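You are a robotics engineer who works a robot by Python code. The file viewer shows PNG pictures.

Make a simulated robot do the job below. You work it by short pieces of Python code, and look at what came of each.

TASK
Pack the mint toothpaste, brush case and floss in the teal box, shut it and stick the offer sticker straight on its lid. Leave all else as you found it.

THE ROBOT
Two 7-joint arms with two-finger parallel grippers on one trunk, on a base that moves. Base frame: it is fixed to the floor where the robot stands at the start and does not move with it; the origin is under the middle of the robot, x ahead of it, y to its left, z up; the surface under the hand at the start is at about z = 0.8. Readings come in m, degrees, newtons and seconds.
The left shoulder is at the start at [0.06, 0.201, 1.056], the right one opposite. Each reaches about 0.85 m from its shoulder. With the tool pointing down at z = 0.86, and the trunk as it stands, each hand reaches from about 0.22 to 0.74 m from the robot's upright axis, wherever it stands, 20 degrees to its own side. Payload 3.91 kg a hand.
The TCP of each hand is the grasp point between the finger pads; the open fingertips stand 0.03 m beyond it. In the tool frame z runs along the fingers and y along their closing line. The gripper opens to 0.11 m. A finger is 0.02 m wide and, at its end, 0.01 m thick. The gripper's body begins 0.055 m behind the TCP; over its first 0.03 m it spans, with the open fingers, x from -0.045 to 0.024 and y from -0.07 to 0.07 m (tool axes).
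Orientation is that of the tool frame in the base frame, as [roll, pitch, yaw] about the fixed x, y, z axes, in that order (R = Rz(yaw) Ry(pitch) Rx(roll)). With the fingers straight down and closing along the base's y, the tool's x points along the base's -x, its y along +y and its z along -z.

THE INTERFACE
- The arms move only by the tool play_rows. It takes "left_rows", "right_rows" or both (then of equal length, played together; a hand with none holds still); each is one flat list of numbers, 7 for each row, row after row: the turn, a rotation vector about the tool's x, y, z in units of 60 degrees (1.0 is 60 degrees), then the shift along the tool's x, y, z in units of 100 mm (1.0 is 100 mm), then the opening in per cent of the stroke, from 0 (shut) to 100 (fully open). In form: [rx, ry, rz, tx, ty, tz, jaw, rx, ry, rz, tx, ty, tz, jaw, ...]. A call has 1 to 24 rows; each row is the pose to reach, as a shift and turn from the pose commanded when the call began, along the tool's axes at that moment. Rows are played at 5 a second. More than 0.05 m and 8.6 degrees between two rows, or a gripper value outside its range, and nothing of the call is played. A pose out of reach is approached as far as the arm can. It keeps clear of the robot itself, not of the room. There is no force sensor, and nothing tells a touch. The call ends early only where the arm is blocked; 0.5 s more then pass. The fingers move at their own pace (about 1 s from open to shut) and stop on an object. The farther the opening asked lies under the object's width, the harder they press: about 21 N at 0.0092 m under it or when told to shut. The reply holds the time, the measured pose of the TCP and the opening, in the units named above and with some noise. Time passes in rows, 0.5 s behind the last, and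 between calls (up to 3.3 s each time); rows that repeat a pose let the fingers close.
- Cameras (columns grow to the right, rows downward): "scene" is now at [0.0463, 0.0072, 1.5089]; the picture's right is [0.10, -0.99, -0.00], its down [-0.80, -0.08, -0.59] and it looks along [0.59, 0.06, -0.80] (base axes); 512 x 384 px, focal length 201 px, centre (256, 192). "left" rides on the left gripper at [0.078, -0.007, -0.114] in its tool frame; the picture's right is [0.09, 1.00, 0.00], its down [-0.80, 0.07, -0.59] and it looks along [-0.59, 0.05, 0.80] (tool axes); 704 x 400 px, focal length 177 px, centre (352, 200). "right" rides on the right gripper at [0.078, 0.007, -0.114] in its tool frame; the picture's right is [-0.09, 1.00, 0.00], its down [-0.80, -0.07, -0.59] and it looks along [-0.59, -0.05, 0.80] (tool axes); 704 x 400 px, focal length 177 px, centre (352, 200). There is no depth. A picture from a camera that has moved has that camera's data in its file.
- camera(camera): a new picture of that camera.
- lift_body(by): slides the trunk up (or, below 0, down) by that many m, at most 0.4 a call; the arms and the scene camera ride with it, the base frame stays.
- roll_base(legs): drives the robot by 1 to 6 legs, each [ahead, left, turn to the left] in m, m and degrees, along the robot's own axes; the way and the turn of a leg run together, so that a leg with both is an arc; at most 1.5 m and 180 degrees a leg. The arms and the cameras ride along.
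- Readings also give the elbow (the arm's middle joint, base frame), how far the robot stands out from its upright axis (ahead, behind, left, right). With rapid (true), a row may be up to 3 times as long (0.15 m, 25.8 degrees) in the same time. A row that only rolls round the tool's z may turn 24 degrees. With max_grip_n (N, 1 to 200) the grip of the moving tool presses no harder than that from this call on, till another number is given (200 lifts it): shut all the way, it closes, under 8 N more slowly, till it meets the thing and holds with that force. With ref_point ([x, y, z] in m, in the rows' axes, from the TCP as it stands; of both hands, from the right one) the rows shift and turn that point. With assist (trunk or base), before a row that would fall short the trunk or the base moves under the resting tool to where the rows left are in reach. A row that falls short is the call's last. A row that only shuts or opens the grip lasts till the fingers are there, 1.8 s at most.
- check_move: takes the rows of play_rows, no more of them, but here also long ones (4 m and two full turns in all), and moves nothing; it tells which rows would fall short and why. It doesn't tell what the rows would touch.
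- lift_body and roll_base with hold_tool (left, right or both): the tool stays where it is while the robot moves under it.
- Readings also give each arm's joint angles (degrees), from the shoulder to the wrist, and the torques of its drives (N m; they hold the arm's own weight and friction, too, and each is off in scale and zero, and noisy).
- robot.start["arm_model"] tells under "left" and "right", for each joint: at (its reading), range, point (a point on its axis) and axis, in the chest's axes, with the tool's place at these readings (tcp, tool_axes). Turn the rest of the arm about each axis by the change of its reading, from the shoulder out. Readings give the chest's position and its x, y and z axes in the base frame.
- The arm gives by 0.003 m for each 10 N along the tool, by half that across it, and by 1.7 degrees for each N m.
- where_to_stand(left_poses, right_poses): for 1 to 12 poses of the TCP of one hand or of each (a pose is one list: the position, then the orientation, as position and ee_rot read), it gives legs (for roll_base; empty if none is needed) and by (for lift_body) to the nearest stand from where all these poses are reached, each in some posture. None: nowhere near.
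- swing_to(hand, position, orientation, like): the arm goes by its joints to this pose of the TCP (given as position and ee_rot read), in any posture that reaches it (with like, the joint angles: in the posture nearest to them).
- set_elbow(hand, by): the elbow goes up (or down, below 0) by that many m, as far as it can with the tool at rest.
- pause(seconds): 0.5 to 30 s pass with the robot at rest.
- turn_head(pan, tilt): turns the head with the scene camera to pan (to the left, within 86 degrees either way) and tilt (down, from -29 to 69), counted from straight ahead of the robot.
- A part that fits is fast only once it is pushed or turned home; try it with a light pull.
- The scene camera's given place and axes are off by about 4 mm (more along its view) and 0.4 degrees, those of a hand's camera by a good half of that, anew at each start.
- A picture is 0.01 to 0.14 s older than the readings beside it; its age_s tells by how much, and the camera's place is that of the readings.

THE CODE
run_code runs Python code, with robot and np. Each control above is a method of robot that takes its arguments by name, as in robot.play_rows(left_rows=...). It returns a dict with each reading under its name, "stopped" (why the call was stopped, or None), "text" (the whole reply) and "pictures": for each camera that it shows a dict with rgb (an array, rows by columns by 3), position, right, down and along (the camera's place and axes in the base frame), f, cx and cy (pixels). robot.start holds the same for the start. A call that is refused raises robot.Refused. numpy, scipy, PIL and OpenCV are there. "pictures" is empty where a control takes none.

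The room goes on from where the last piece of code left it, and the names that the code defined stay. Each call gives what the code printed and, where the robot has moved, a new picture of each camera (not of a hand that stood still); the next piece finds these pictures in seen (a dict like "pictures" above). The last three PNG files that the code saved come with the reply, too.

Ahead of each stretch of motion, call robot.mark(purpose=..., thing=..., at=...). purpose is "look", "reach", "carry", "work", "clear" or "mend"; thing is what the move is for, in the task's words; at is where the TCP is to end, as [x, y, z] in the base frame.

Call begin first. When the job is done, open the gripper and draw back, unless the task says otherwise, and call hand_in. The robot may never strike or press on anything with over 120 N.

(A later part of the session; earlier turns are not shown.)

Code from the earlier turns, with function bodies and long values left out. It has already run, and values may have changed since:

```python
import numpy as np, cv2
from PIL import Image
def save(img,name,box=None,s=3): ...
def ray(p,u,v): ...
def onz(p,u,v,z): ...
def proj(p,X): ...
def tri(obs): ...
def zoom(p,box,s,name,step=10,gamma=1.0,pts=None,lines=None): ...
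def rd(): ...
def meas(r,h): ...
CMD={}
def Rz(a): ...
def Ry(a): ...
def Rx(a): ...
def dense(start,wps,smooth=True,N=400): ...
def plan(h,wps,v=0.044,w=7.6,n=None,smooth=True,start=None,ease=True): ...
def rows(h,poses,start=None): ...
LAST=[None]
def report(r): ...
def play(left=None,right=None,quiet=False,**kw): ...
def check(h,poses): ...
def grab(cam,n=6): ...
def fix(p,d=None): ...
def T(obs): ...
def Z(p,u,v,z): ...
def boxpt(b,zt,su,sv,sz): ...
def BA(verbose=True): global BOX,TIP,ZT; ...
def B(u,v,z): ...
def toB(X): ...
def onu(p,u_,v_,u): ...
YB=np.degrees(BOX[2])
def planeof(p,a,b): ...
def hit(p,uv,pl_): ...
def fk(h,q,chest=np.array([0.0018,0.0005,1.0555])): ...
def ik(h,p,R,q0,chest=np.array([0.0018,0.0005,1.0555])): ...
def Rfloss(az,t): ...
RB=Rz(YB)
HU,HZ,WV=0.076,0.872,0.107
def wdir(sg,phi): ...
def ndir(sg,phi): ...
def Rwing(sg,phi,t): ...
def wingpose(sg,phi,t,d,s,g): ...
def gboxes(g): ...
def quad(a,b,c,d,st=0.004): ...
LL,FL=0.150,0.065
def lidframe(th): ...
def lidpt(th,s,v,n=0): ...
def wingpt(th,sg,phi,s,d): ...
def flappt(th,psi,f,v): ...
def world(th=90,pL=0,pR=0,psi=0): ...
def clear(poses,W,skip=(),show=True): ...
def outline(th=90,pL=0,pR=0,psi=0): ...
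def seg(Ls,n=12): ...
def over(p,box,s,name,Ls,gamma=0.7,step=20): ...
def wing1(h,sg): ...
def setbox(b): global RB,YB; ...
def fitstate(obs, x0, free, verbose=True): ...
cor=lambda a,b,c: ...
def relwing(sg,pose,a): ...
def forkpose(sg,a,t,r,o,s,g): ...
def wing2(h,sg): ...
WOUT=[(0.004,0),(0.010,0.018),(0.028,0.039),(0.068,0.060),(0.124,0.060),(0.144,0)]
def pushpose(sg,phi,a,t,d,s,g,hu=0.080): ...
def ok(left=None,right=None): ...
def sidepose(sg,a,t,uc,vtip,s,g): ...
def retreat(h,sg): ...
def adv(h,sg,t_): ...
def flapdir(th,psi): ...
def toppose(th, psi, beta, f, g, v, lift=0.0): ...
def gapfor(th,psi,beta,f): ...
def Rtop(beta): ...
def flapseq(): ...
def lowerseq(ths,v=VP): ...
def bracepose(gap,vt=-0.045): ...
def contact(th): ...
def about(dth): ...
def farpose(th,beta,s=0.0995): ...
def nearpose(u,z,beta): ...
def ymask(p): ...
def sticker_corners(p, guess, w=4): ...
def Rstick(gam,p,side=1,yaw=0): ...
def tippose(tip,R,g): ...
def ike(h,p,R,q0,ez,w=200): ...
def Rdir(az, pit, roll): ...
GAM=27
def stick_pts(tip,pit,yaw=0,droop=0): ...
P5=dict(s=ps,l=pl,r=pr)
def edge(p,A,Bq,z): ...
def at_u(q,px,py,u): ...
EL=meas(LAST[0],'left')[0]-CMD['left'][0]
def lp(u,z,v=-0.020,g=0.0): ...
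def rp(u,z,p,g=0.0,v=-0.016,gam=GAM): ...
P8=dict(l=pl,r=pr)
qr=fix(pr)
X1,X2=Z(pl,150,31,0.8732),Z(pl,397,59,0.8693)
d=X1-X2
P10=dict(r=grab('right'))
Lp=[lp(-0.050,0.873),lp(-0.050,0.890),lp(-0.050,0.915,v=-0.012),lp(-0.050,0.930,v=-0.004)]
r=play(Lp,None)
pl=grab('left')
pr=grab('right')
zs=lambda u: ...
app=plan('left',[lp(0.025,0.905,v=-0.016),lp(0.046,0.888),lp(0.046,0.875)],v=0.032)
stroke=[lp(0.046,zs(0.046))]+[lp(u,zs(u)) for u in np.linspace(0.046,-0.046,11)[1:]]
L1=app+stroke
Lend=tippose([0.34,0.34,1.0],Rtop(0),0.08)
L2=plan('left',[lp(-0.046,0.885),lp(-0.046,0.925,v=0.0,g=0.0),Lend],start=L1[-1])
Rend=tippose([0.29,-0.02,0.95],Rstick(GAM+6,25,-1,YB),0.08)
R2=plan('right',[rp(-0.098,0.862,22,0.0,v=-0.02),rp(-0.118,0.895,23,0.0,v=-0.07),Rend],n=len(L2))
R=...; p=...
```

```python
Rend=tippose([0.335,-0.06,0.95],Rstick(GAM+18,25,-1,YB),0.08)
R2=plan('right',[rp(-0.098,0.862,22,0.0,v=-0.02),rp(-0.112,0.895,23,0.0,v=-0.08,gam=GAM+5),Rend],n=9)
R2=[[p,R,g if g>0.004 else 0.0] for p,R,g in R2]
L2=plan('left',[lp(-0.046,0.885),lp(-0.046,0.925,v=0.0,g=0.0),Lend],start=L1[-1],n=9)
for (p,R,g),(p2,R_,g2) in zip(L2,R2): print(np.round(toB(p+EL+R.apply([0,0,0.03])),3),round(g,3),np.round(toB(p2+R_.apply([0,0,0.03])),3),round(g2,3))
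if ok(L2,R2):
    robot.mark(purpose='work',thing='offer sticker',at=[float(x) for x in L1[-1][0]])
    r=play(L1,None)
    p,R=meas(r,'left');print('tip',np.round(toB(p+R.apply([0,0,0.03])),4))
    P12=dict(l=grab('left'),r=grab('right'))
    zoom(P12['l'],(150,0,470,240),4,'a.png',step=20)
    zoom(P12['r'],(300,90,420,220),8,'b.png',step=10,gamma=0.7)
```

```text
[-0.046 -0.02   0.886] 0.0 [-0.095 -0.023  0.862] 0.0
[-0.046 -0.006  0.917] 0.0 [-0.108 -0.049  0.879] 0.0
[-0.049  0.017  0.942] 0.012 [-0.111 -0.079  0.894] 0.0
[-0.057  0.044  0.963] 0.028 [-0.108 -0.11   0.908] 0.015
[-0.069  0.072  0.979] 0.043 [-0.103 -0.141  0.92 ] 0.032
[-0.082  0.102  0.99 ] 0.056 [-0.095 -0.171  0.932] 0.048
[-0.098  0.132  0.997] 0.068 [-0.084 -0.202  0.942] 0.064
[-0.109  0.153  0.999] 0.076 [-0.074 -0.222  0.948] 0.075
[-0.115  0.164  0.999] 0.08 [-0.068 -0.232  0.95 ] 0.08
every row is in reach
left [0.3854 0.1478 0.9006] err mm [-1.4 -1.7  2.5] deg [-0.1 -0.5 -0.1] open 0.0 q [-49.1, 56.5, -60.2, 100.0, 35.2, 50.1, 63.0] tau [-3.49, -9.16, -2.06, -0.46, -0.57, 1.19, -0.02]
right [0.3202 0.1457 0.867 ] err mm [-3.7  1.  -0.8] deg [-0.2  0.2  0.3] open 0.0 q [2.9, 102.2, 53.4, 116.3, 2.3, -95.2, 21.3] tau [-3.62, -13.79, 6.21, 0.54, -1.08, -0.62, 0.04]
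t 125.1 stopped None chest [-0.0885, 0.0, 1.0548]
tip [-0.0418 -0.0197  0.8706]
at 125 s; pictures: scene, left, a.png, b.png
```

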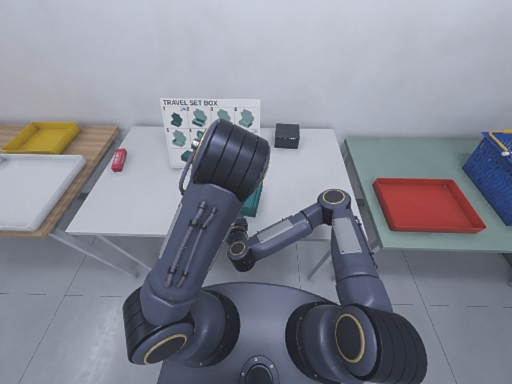

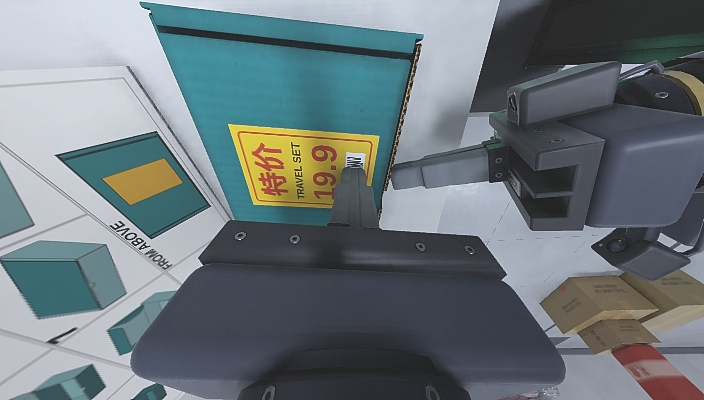

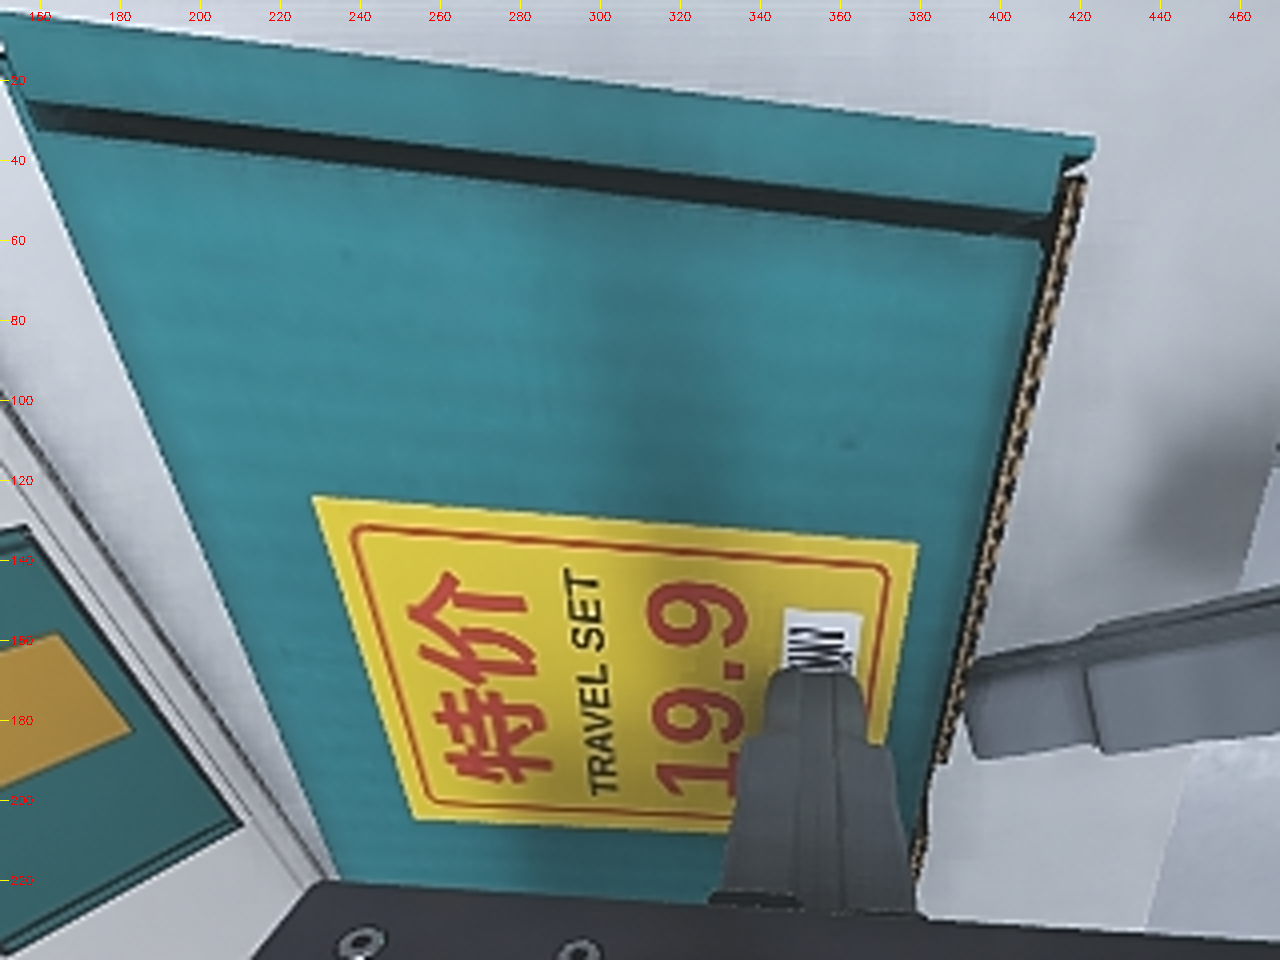

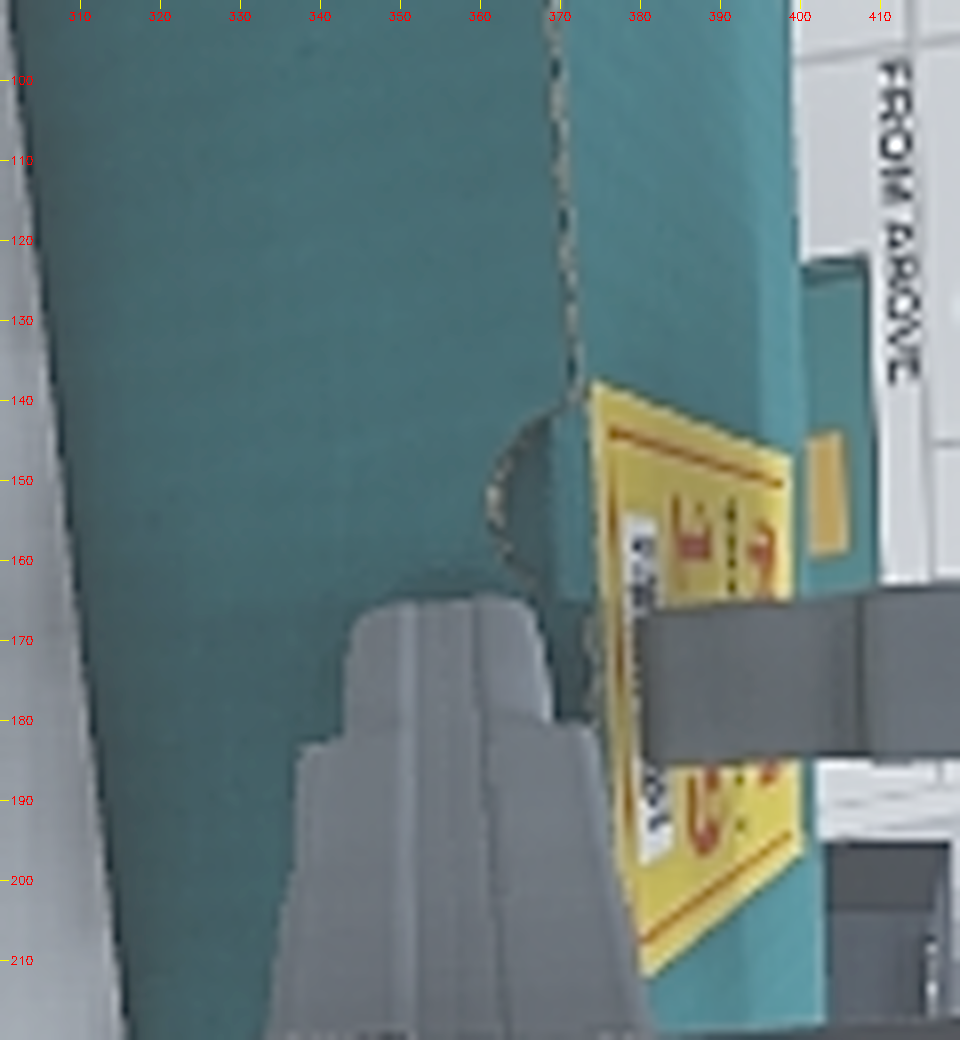

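```python
robot.mark(purpose='clear',thing='teal box',at=[float(x) for x in L2[-1][0]])
r=play(L2,[CMD['right']]+R2)
ps=grab('scene');pl=grab('left');pr=grab('right');PF=dict(s=ps,l=pl,r=pr)
zoom(ps,(90,85,370,250),4,'a.png',step=20,gamma=0.85)
zoom(pr,(220,0,480,220),5,'b.png',step=20,gamma=0.75)
zoom(ps,(185,155,275,230),12,'c.png',step=10,gamma=0.8)
```

```text
left [0.3359 0.3399 1.0288] err mm [-4.1 -0.1 -1.2] deg [-0.1  0.  -0.2] open 0.0796 q [-44.4, 32.8, -78.6, 97.3, 16.3, 65.4, 48.4] tau [-3.98, -5.54, -2.17, -5.42, -0.1, 0.06, 0.07]
right [ 0.3128 -0.077   0.9578] err mm [-0.6  1.8 -1.2] deg [0.  0.2 0.4] open 0.0798 q [60.4, 61.2, 64.1, 144.7, -1.5, -37.0, 25.4] tau [-3.29, -10.44, 4.77, 0.84, -0.72, -0.21, 0.01]
t 127.5 stopped None chest [-0.0902, -0.0006, 1.0534]
at 128 s; pictures: scene, right, left, a.png, b.png, c.png
```

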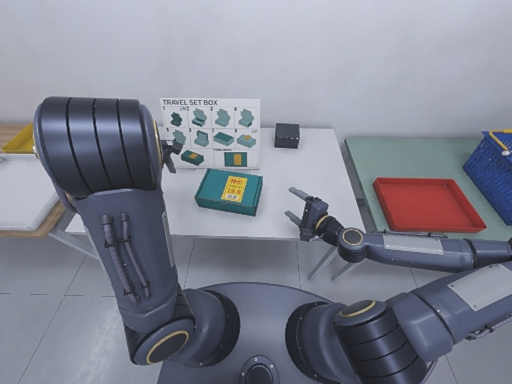

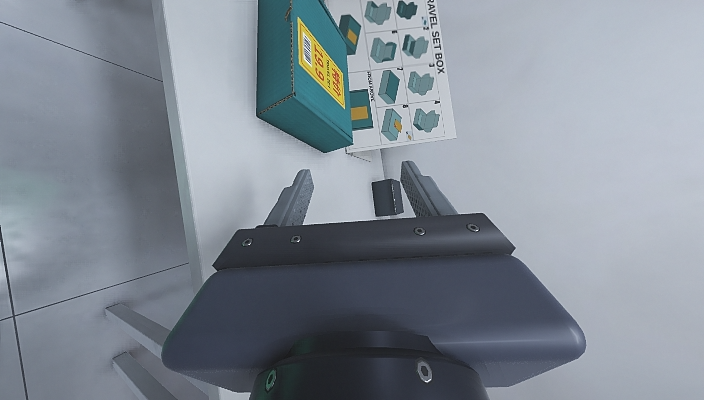

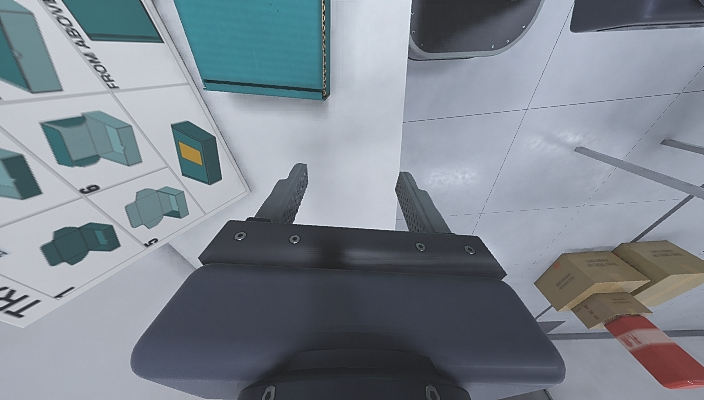

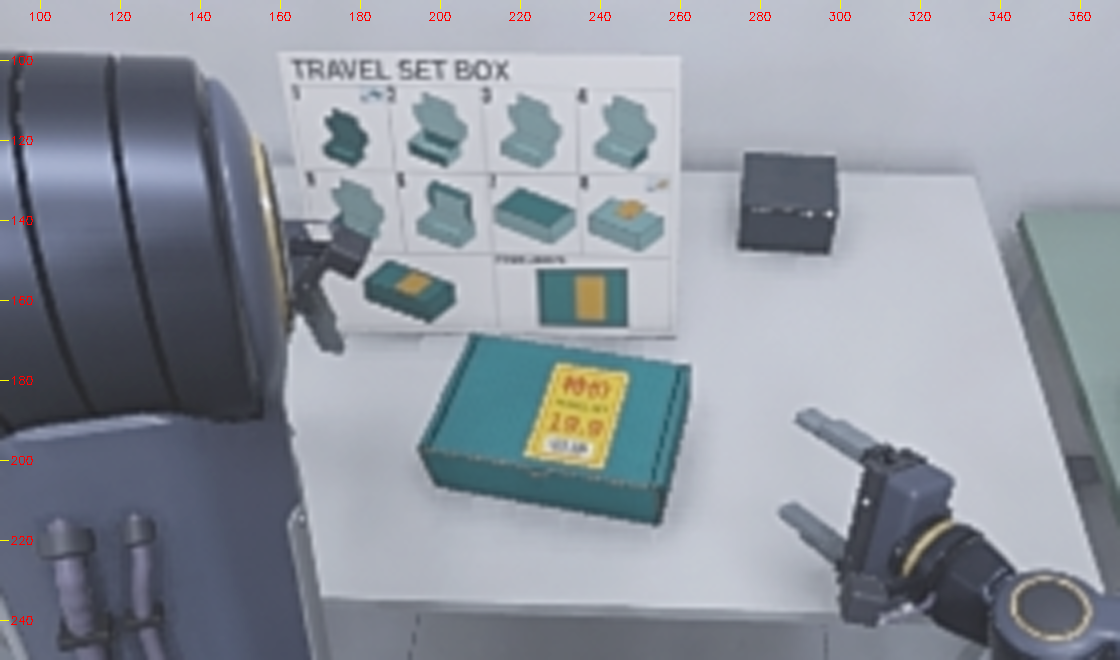

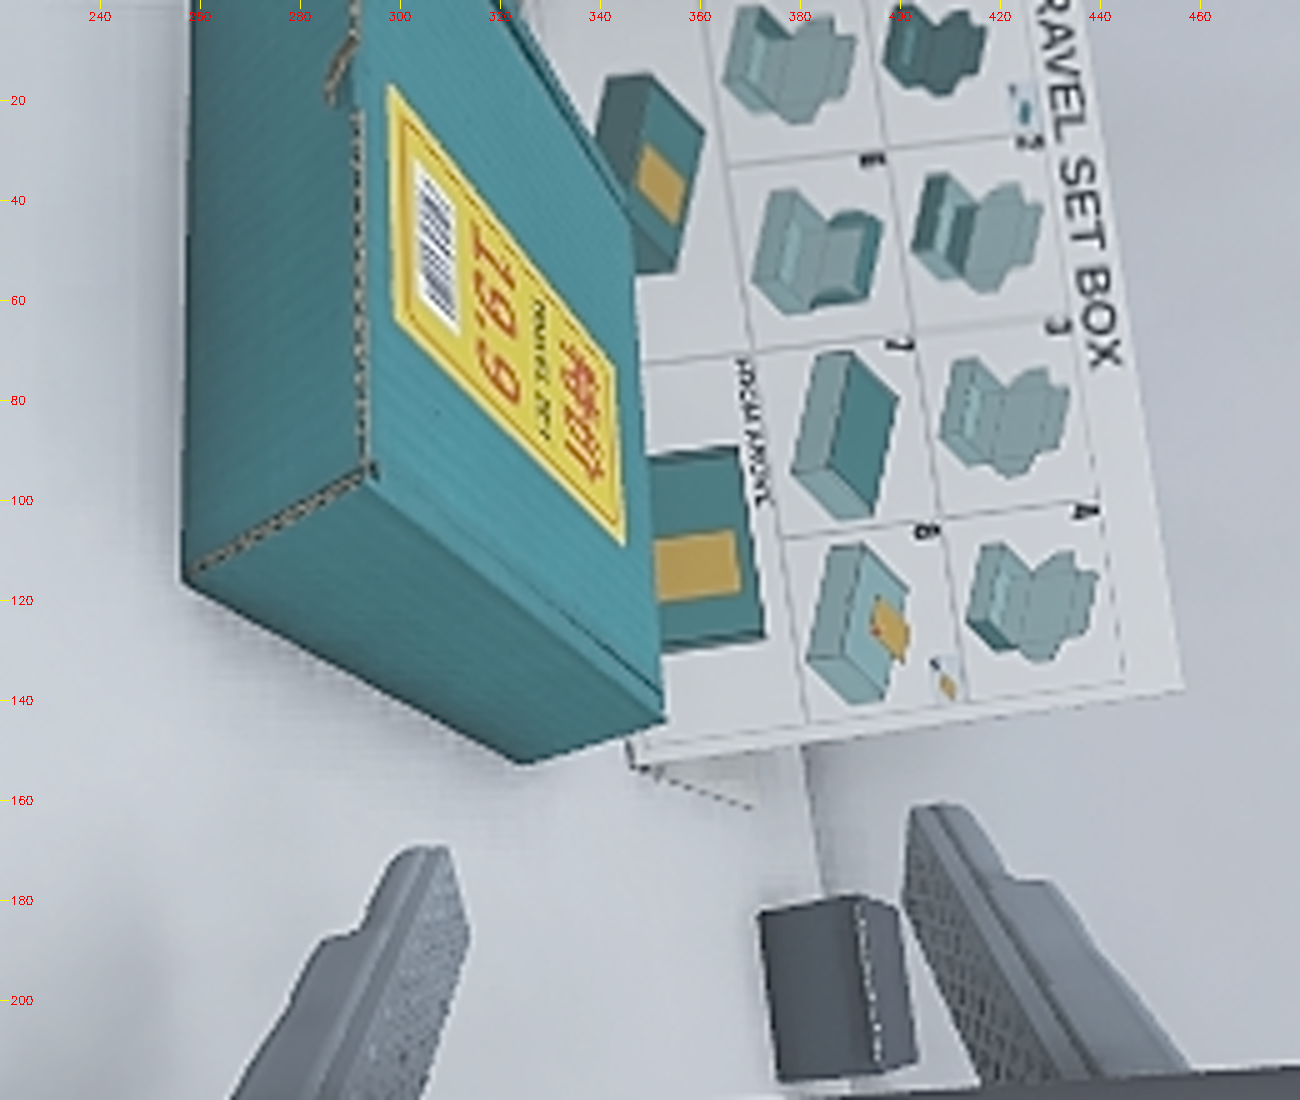

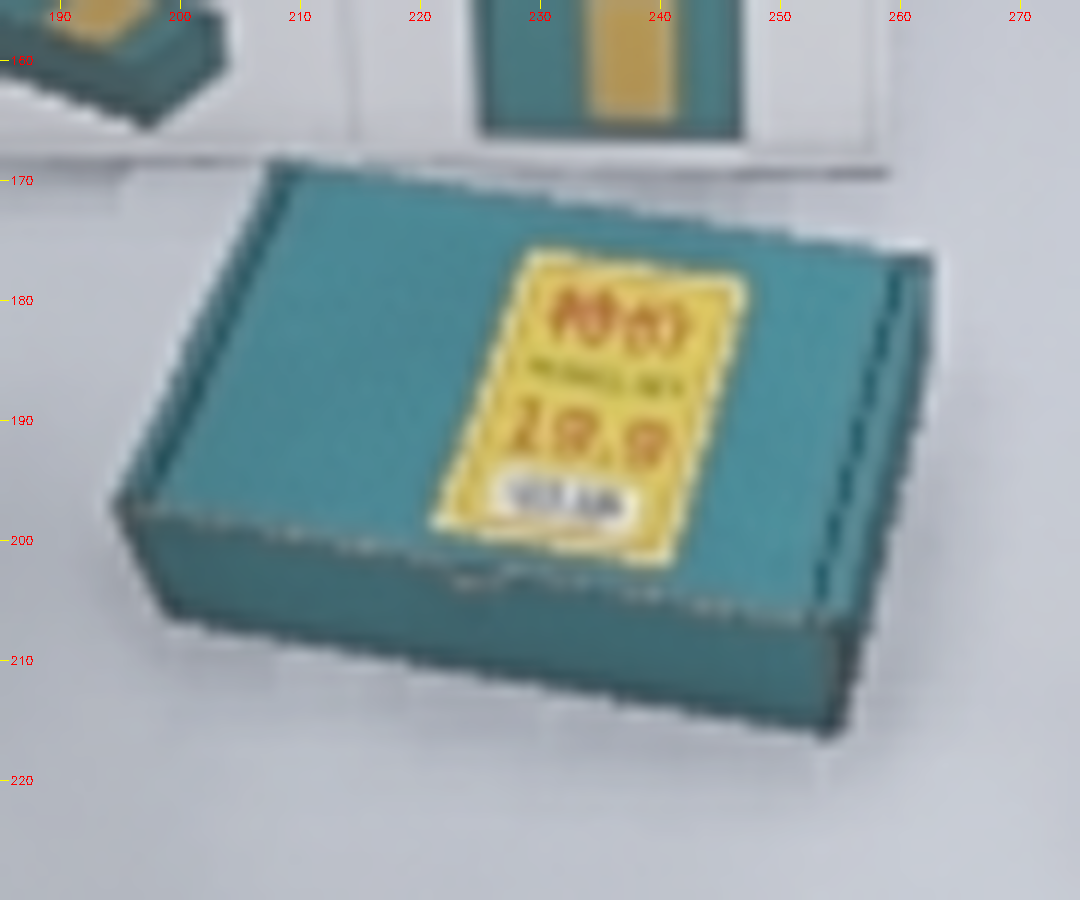

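```python
print('elbows',LAST[0]['right_elbow'],LAST[0]['left_elbow'])
zt2=0.872
cs=[Z(ps,u,v,zt2) for u,v in ((207.5,168.2),(262.8,176.3),(256.4,207.3),(194.3,196.8))]
c=np.mean(cs,0);d=(cs[0]+cs[3])-(cs[1]+cs[2]);print('box centre',c.round(4),'yaw',round(np.degrees(np.arctan2(-d[0],d[1])),1),'moved',np.linalg.norm(c[:2]-[0.426,0.145]).round(3))
# sticker against the lid's edges, from the left camera just before the retreat
p_=P12['l']
S=[Z(p_,228,123.8,0.8728),Z(p_,379.6,136.0,0.8692),Z(p_,253.5,205,0.8728)]
Le=[Z(p_,159,32.5,0.8735),Z(p_,410.5,60,0.8688)];Lb=[Z(p_,235,219.5,0.8735),Z(p_,160,42,0.8735)]
ang=lambda a,b:round(np.degrees(np.arctan2(*(a-b)[[1,0]])),2)
print('long edge',ang(S[0],S[1]),'lid side',ang(*Le),'short edge',ang(S[2],S[0]),'lid back',ang(*Lb))
print('sticker centre in box',(RB.inv().apply((S[1]+S[2])/2-c)).round(4))
print('dispenser foot',Z(ps,274.4,147.4,0.8).round(3),Z(ps,297.6,148.4,0.8).round(3))
im=np.hstack([robot.start['pictures']['scene']['rgb'],P5['s']['rgb'],ps['rgb']]);Image.fromarray(im).save('a.png')
```

```text
elbows [0.1128, -0.4983, 1.1177] [0.1002, 0.1787, 1.3617]
box centre [0.4343 0.1634 0.872 ] yaw -6.0 moved 0.02
long edge -6.47 lid side -6.47 short edge 83.48 lid back 83.63
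sticker centre in box [-0.0073 -0.0192 -0.001 ]
dispenser foot [ 0.76  -0.005  0.8  ] [ 0.763 -0.124  0.8  ]
at 128 s; pictures: a.png
```

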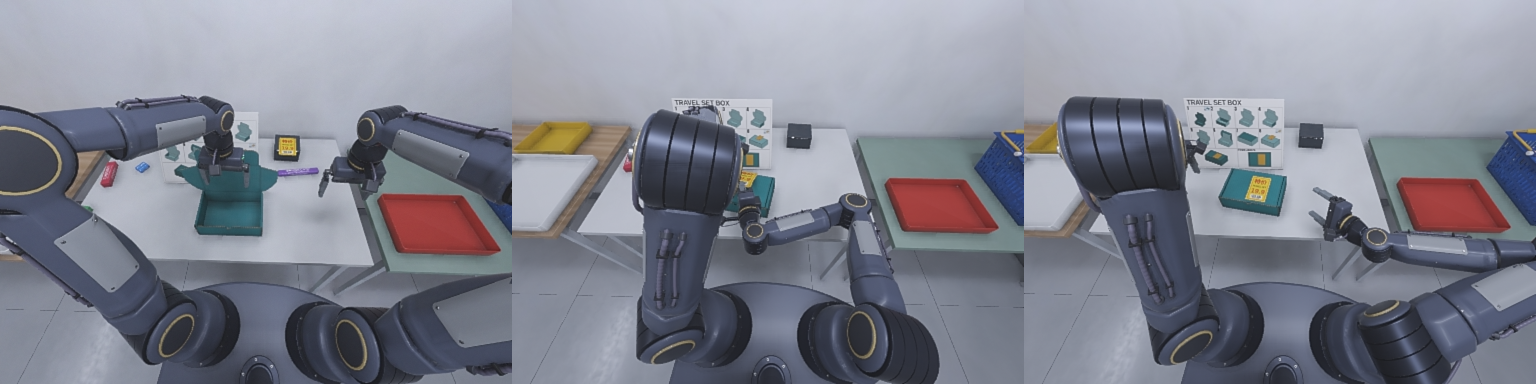

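Request:
hand_in()

```text
Handed in.
```

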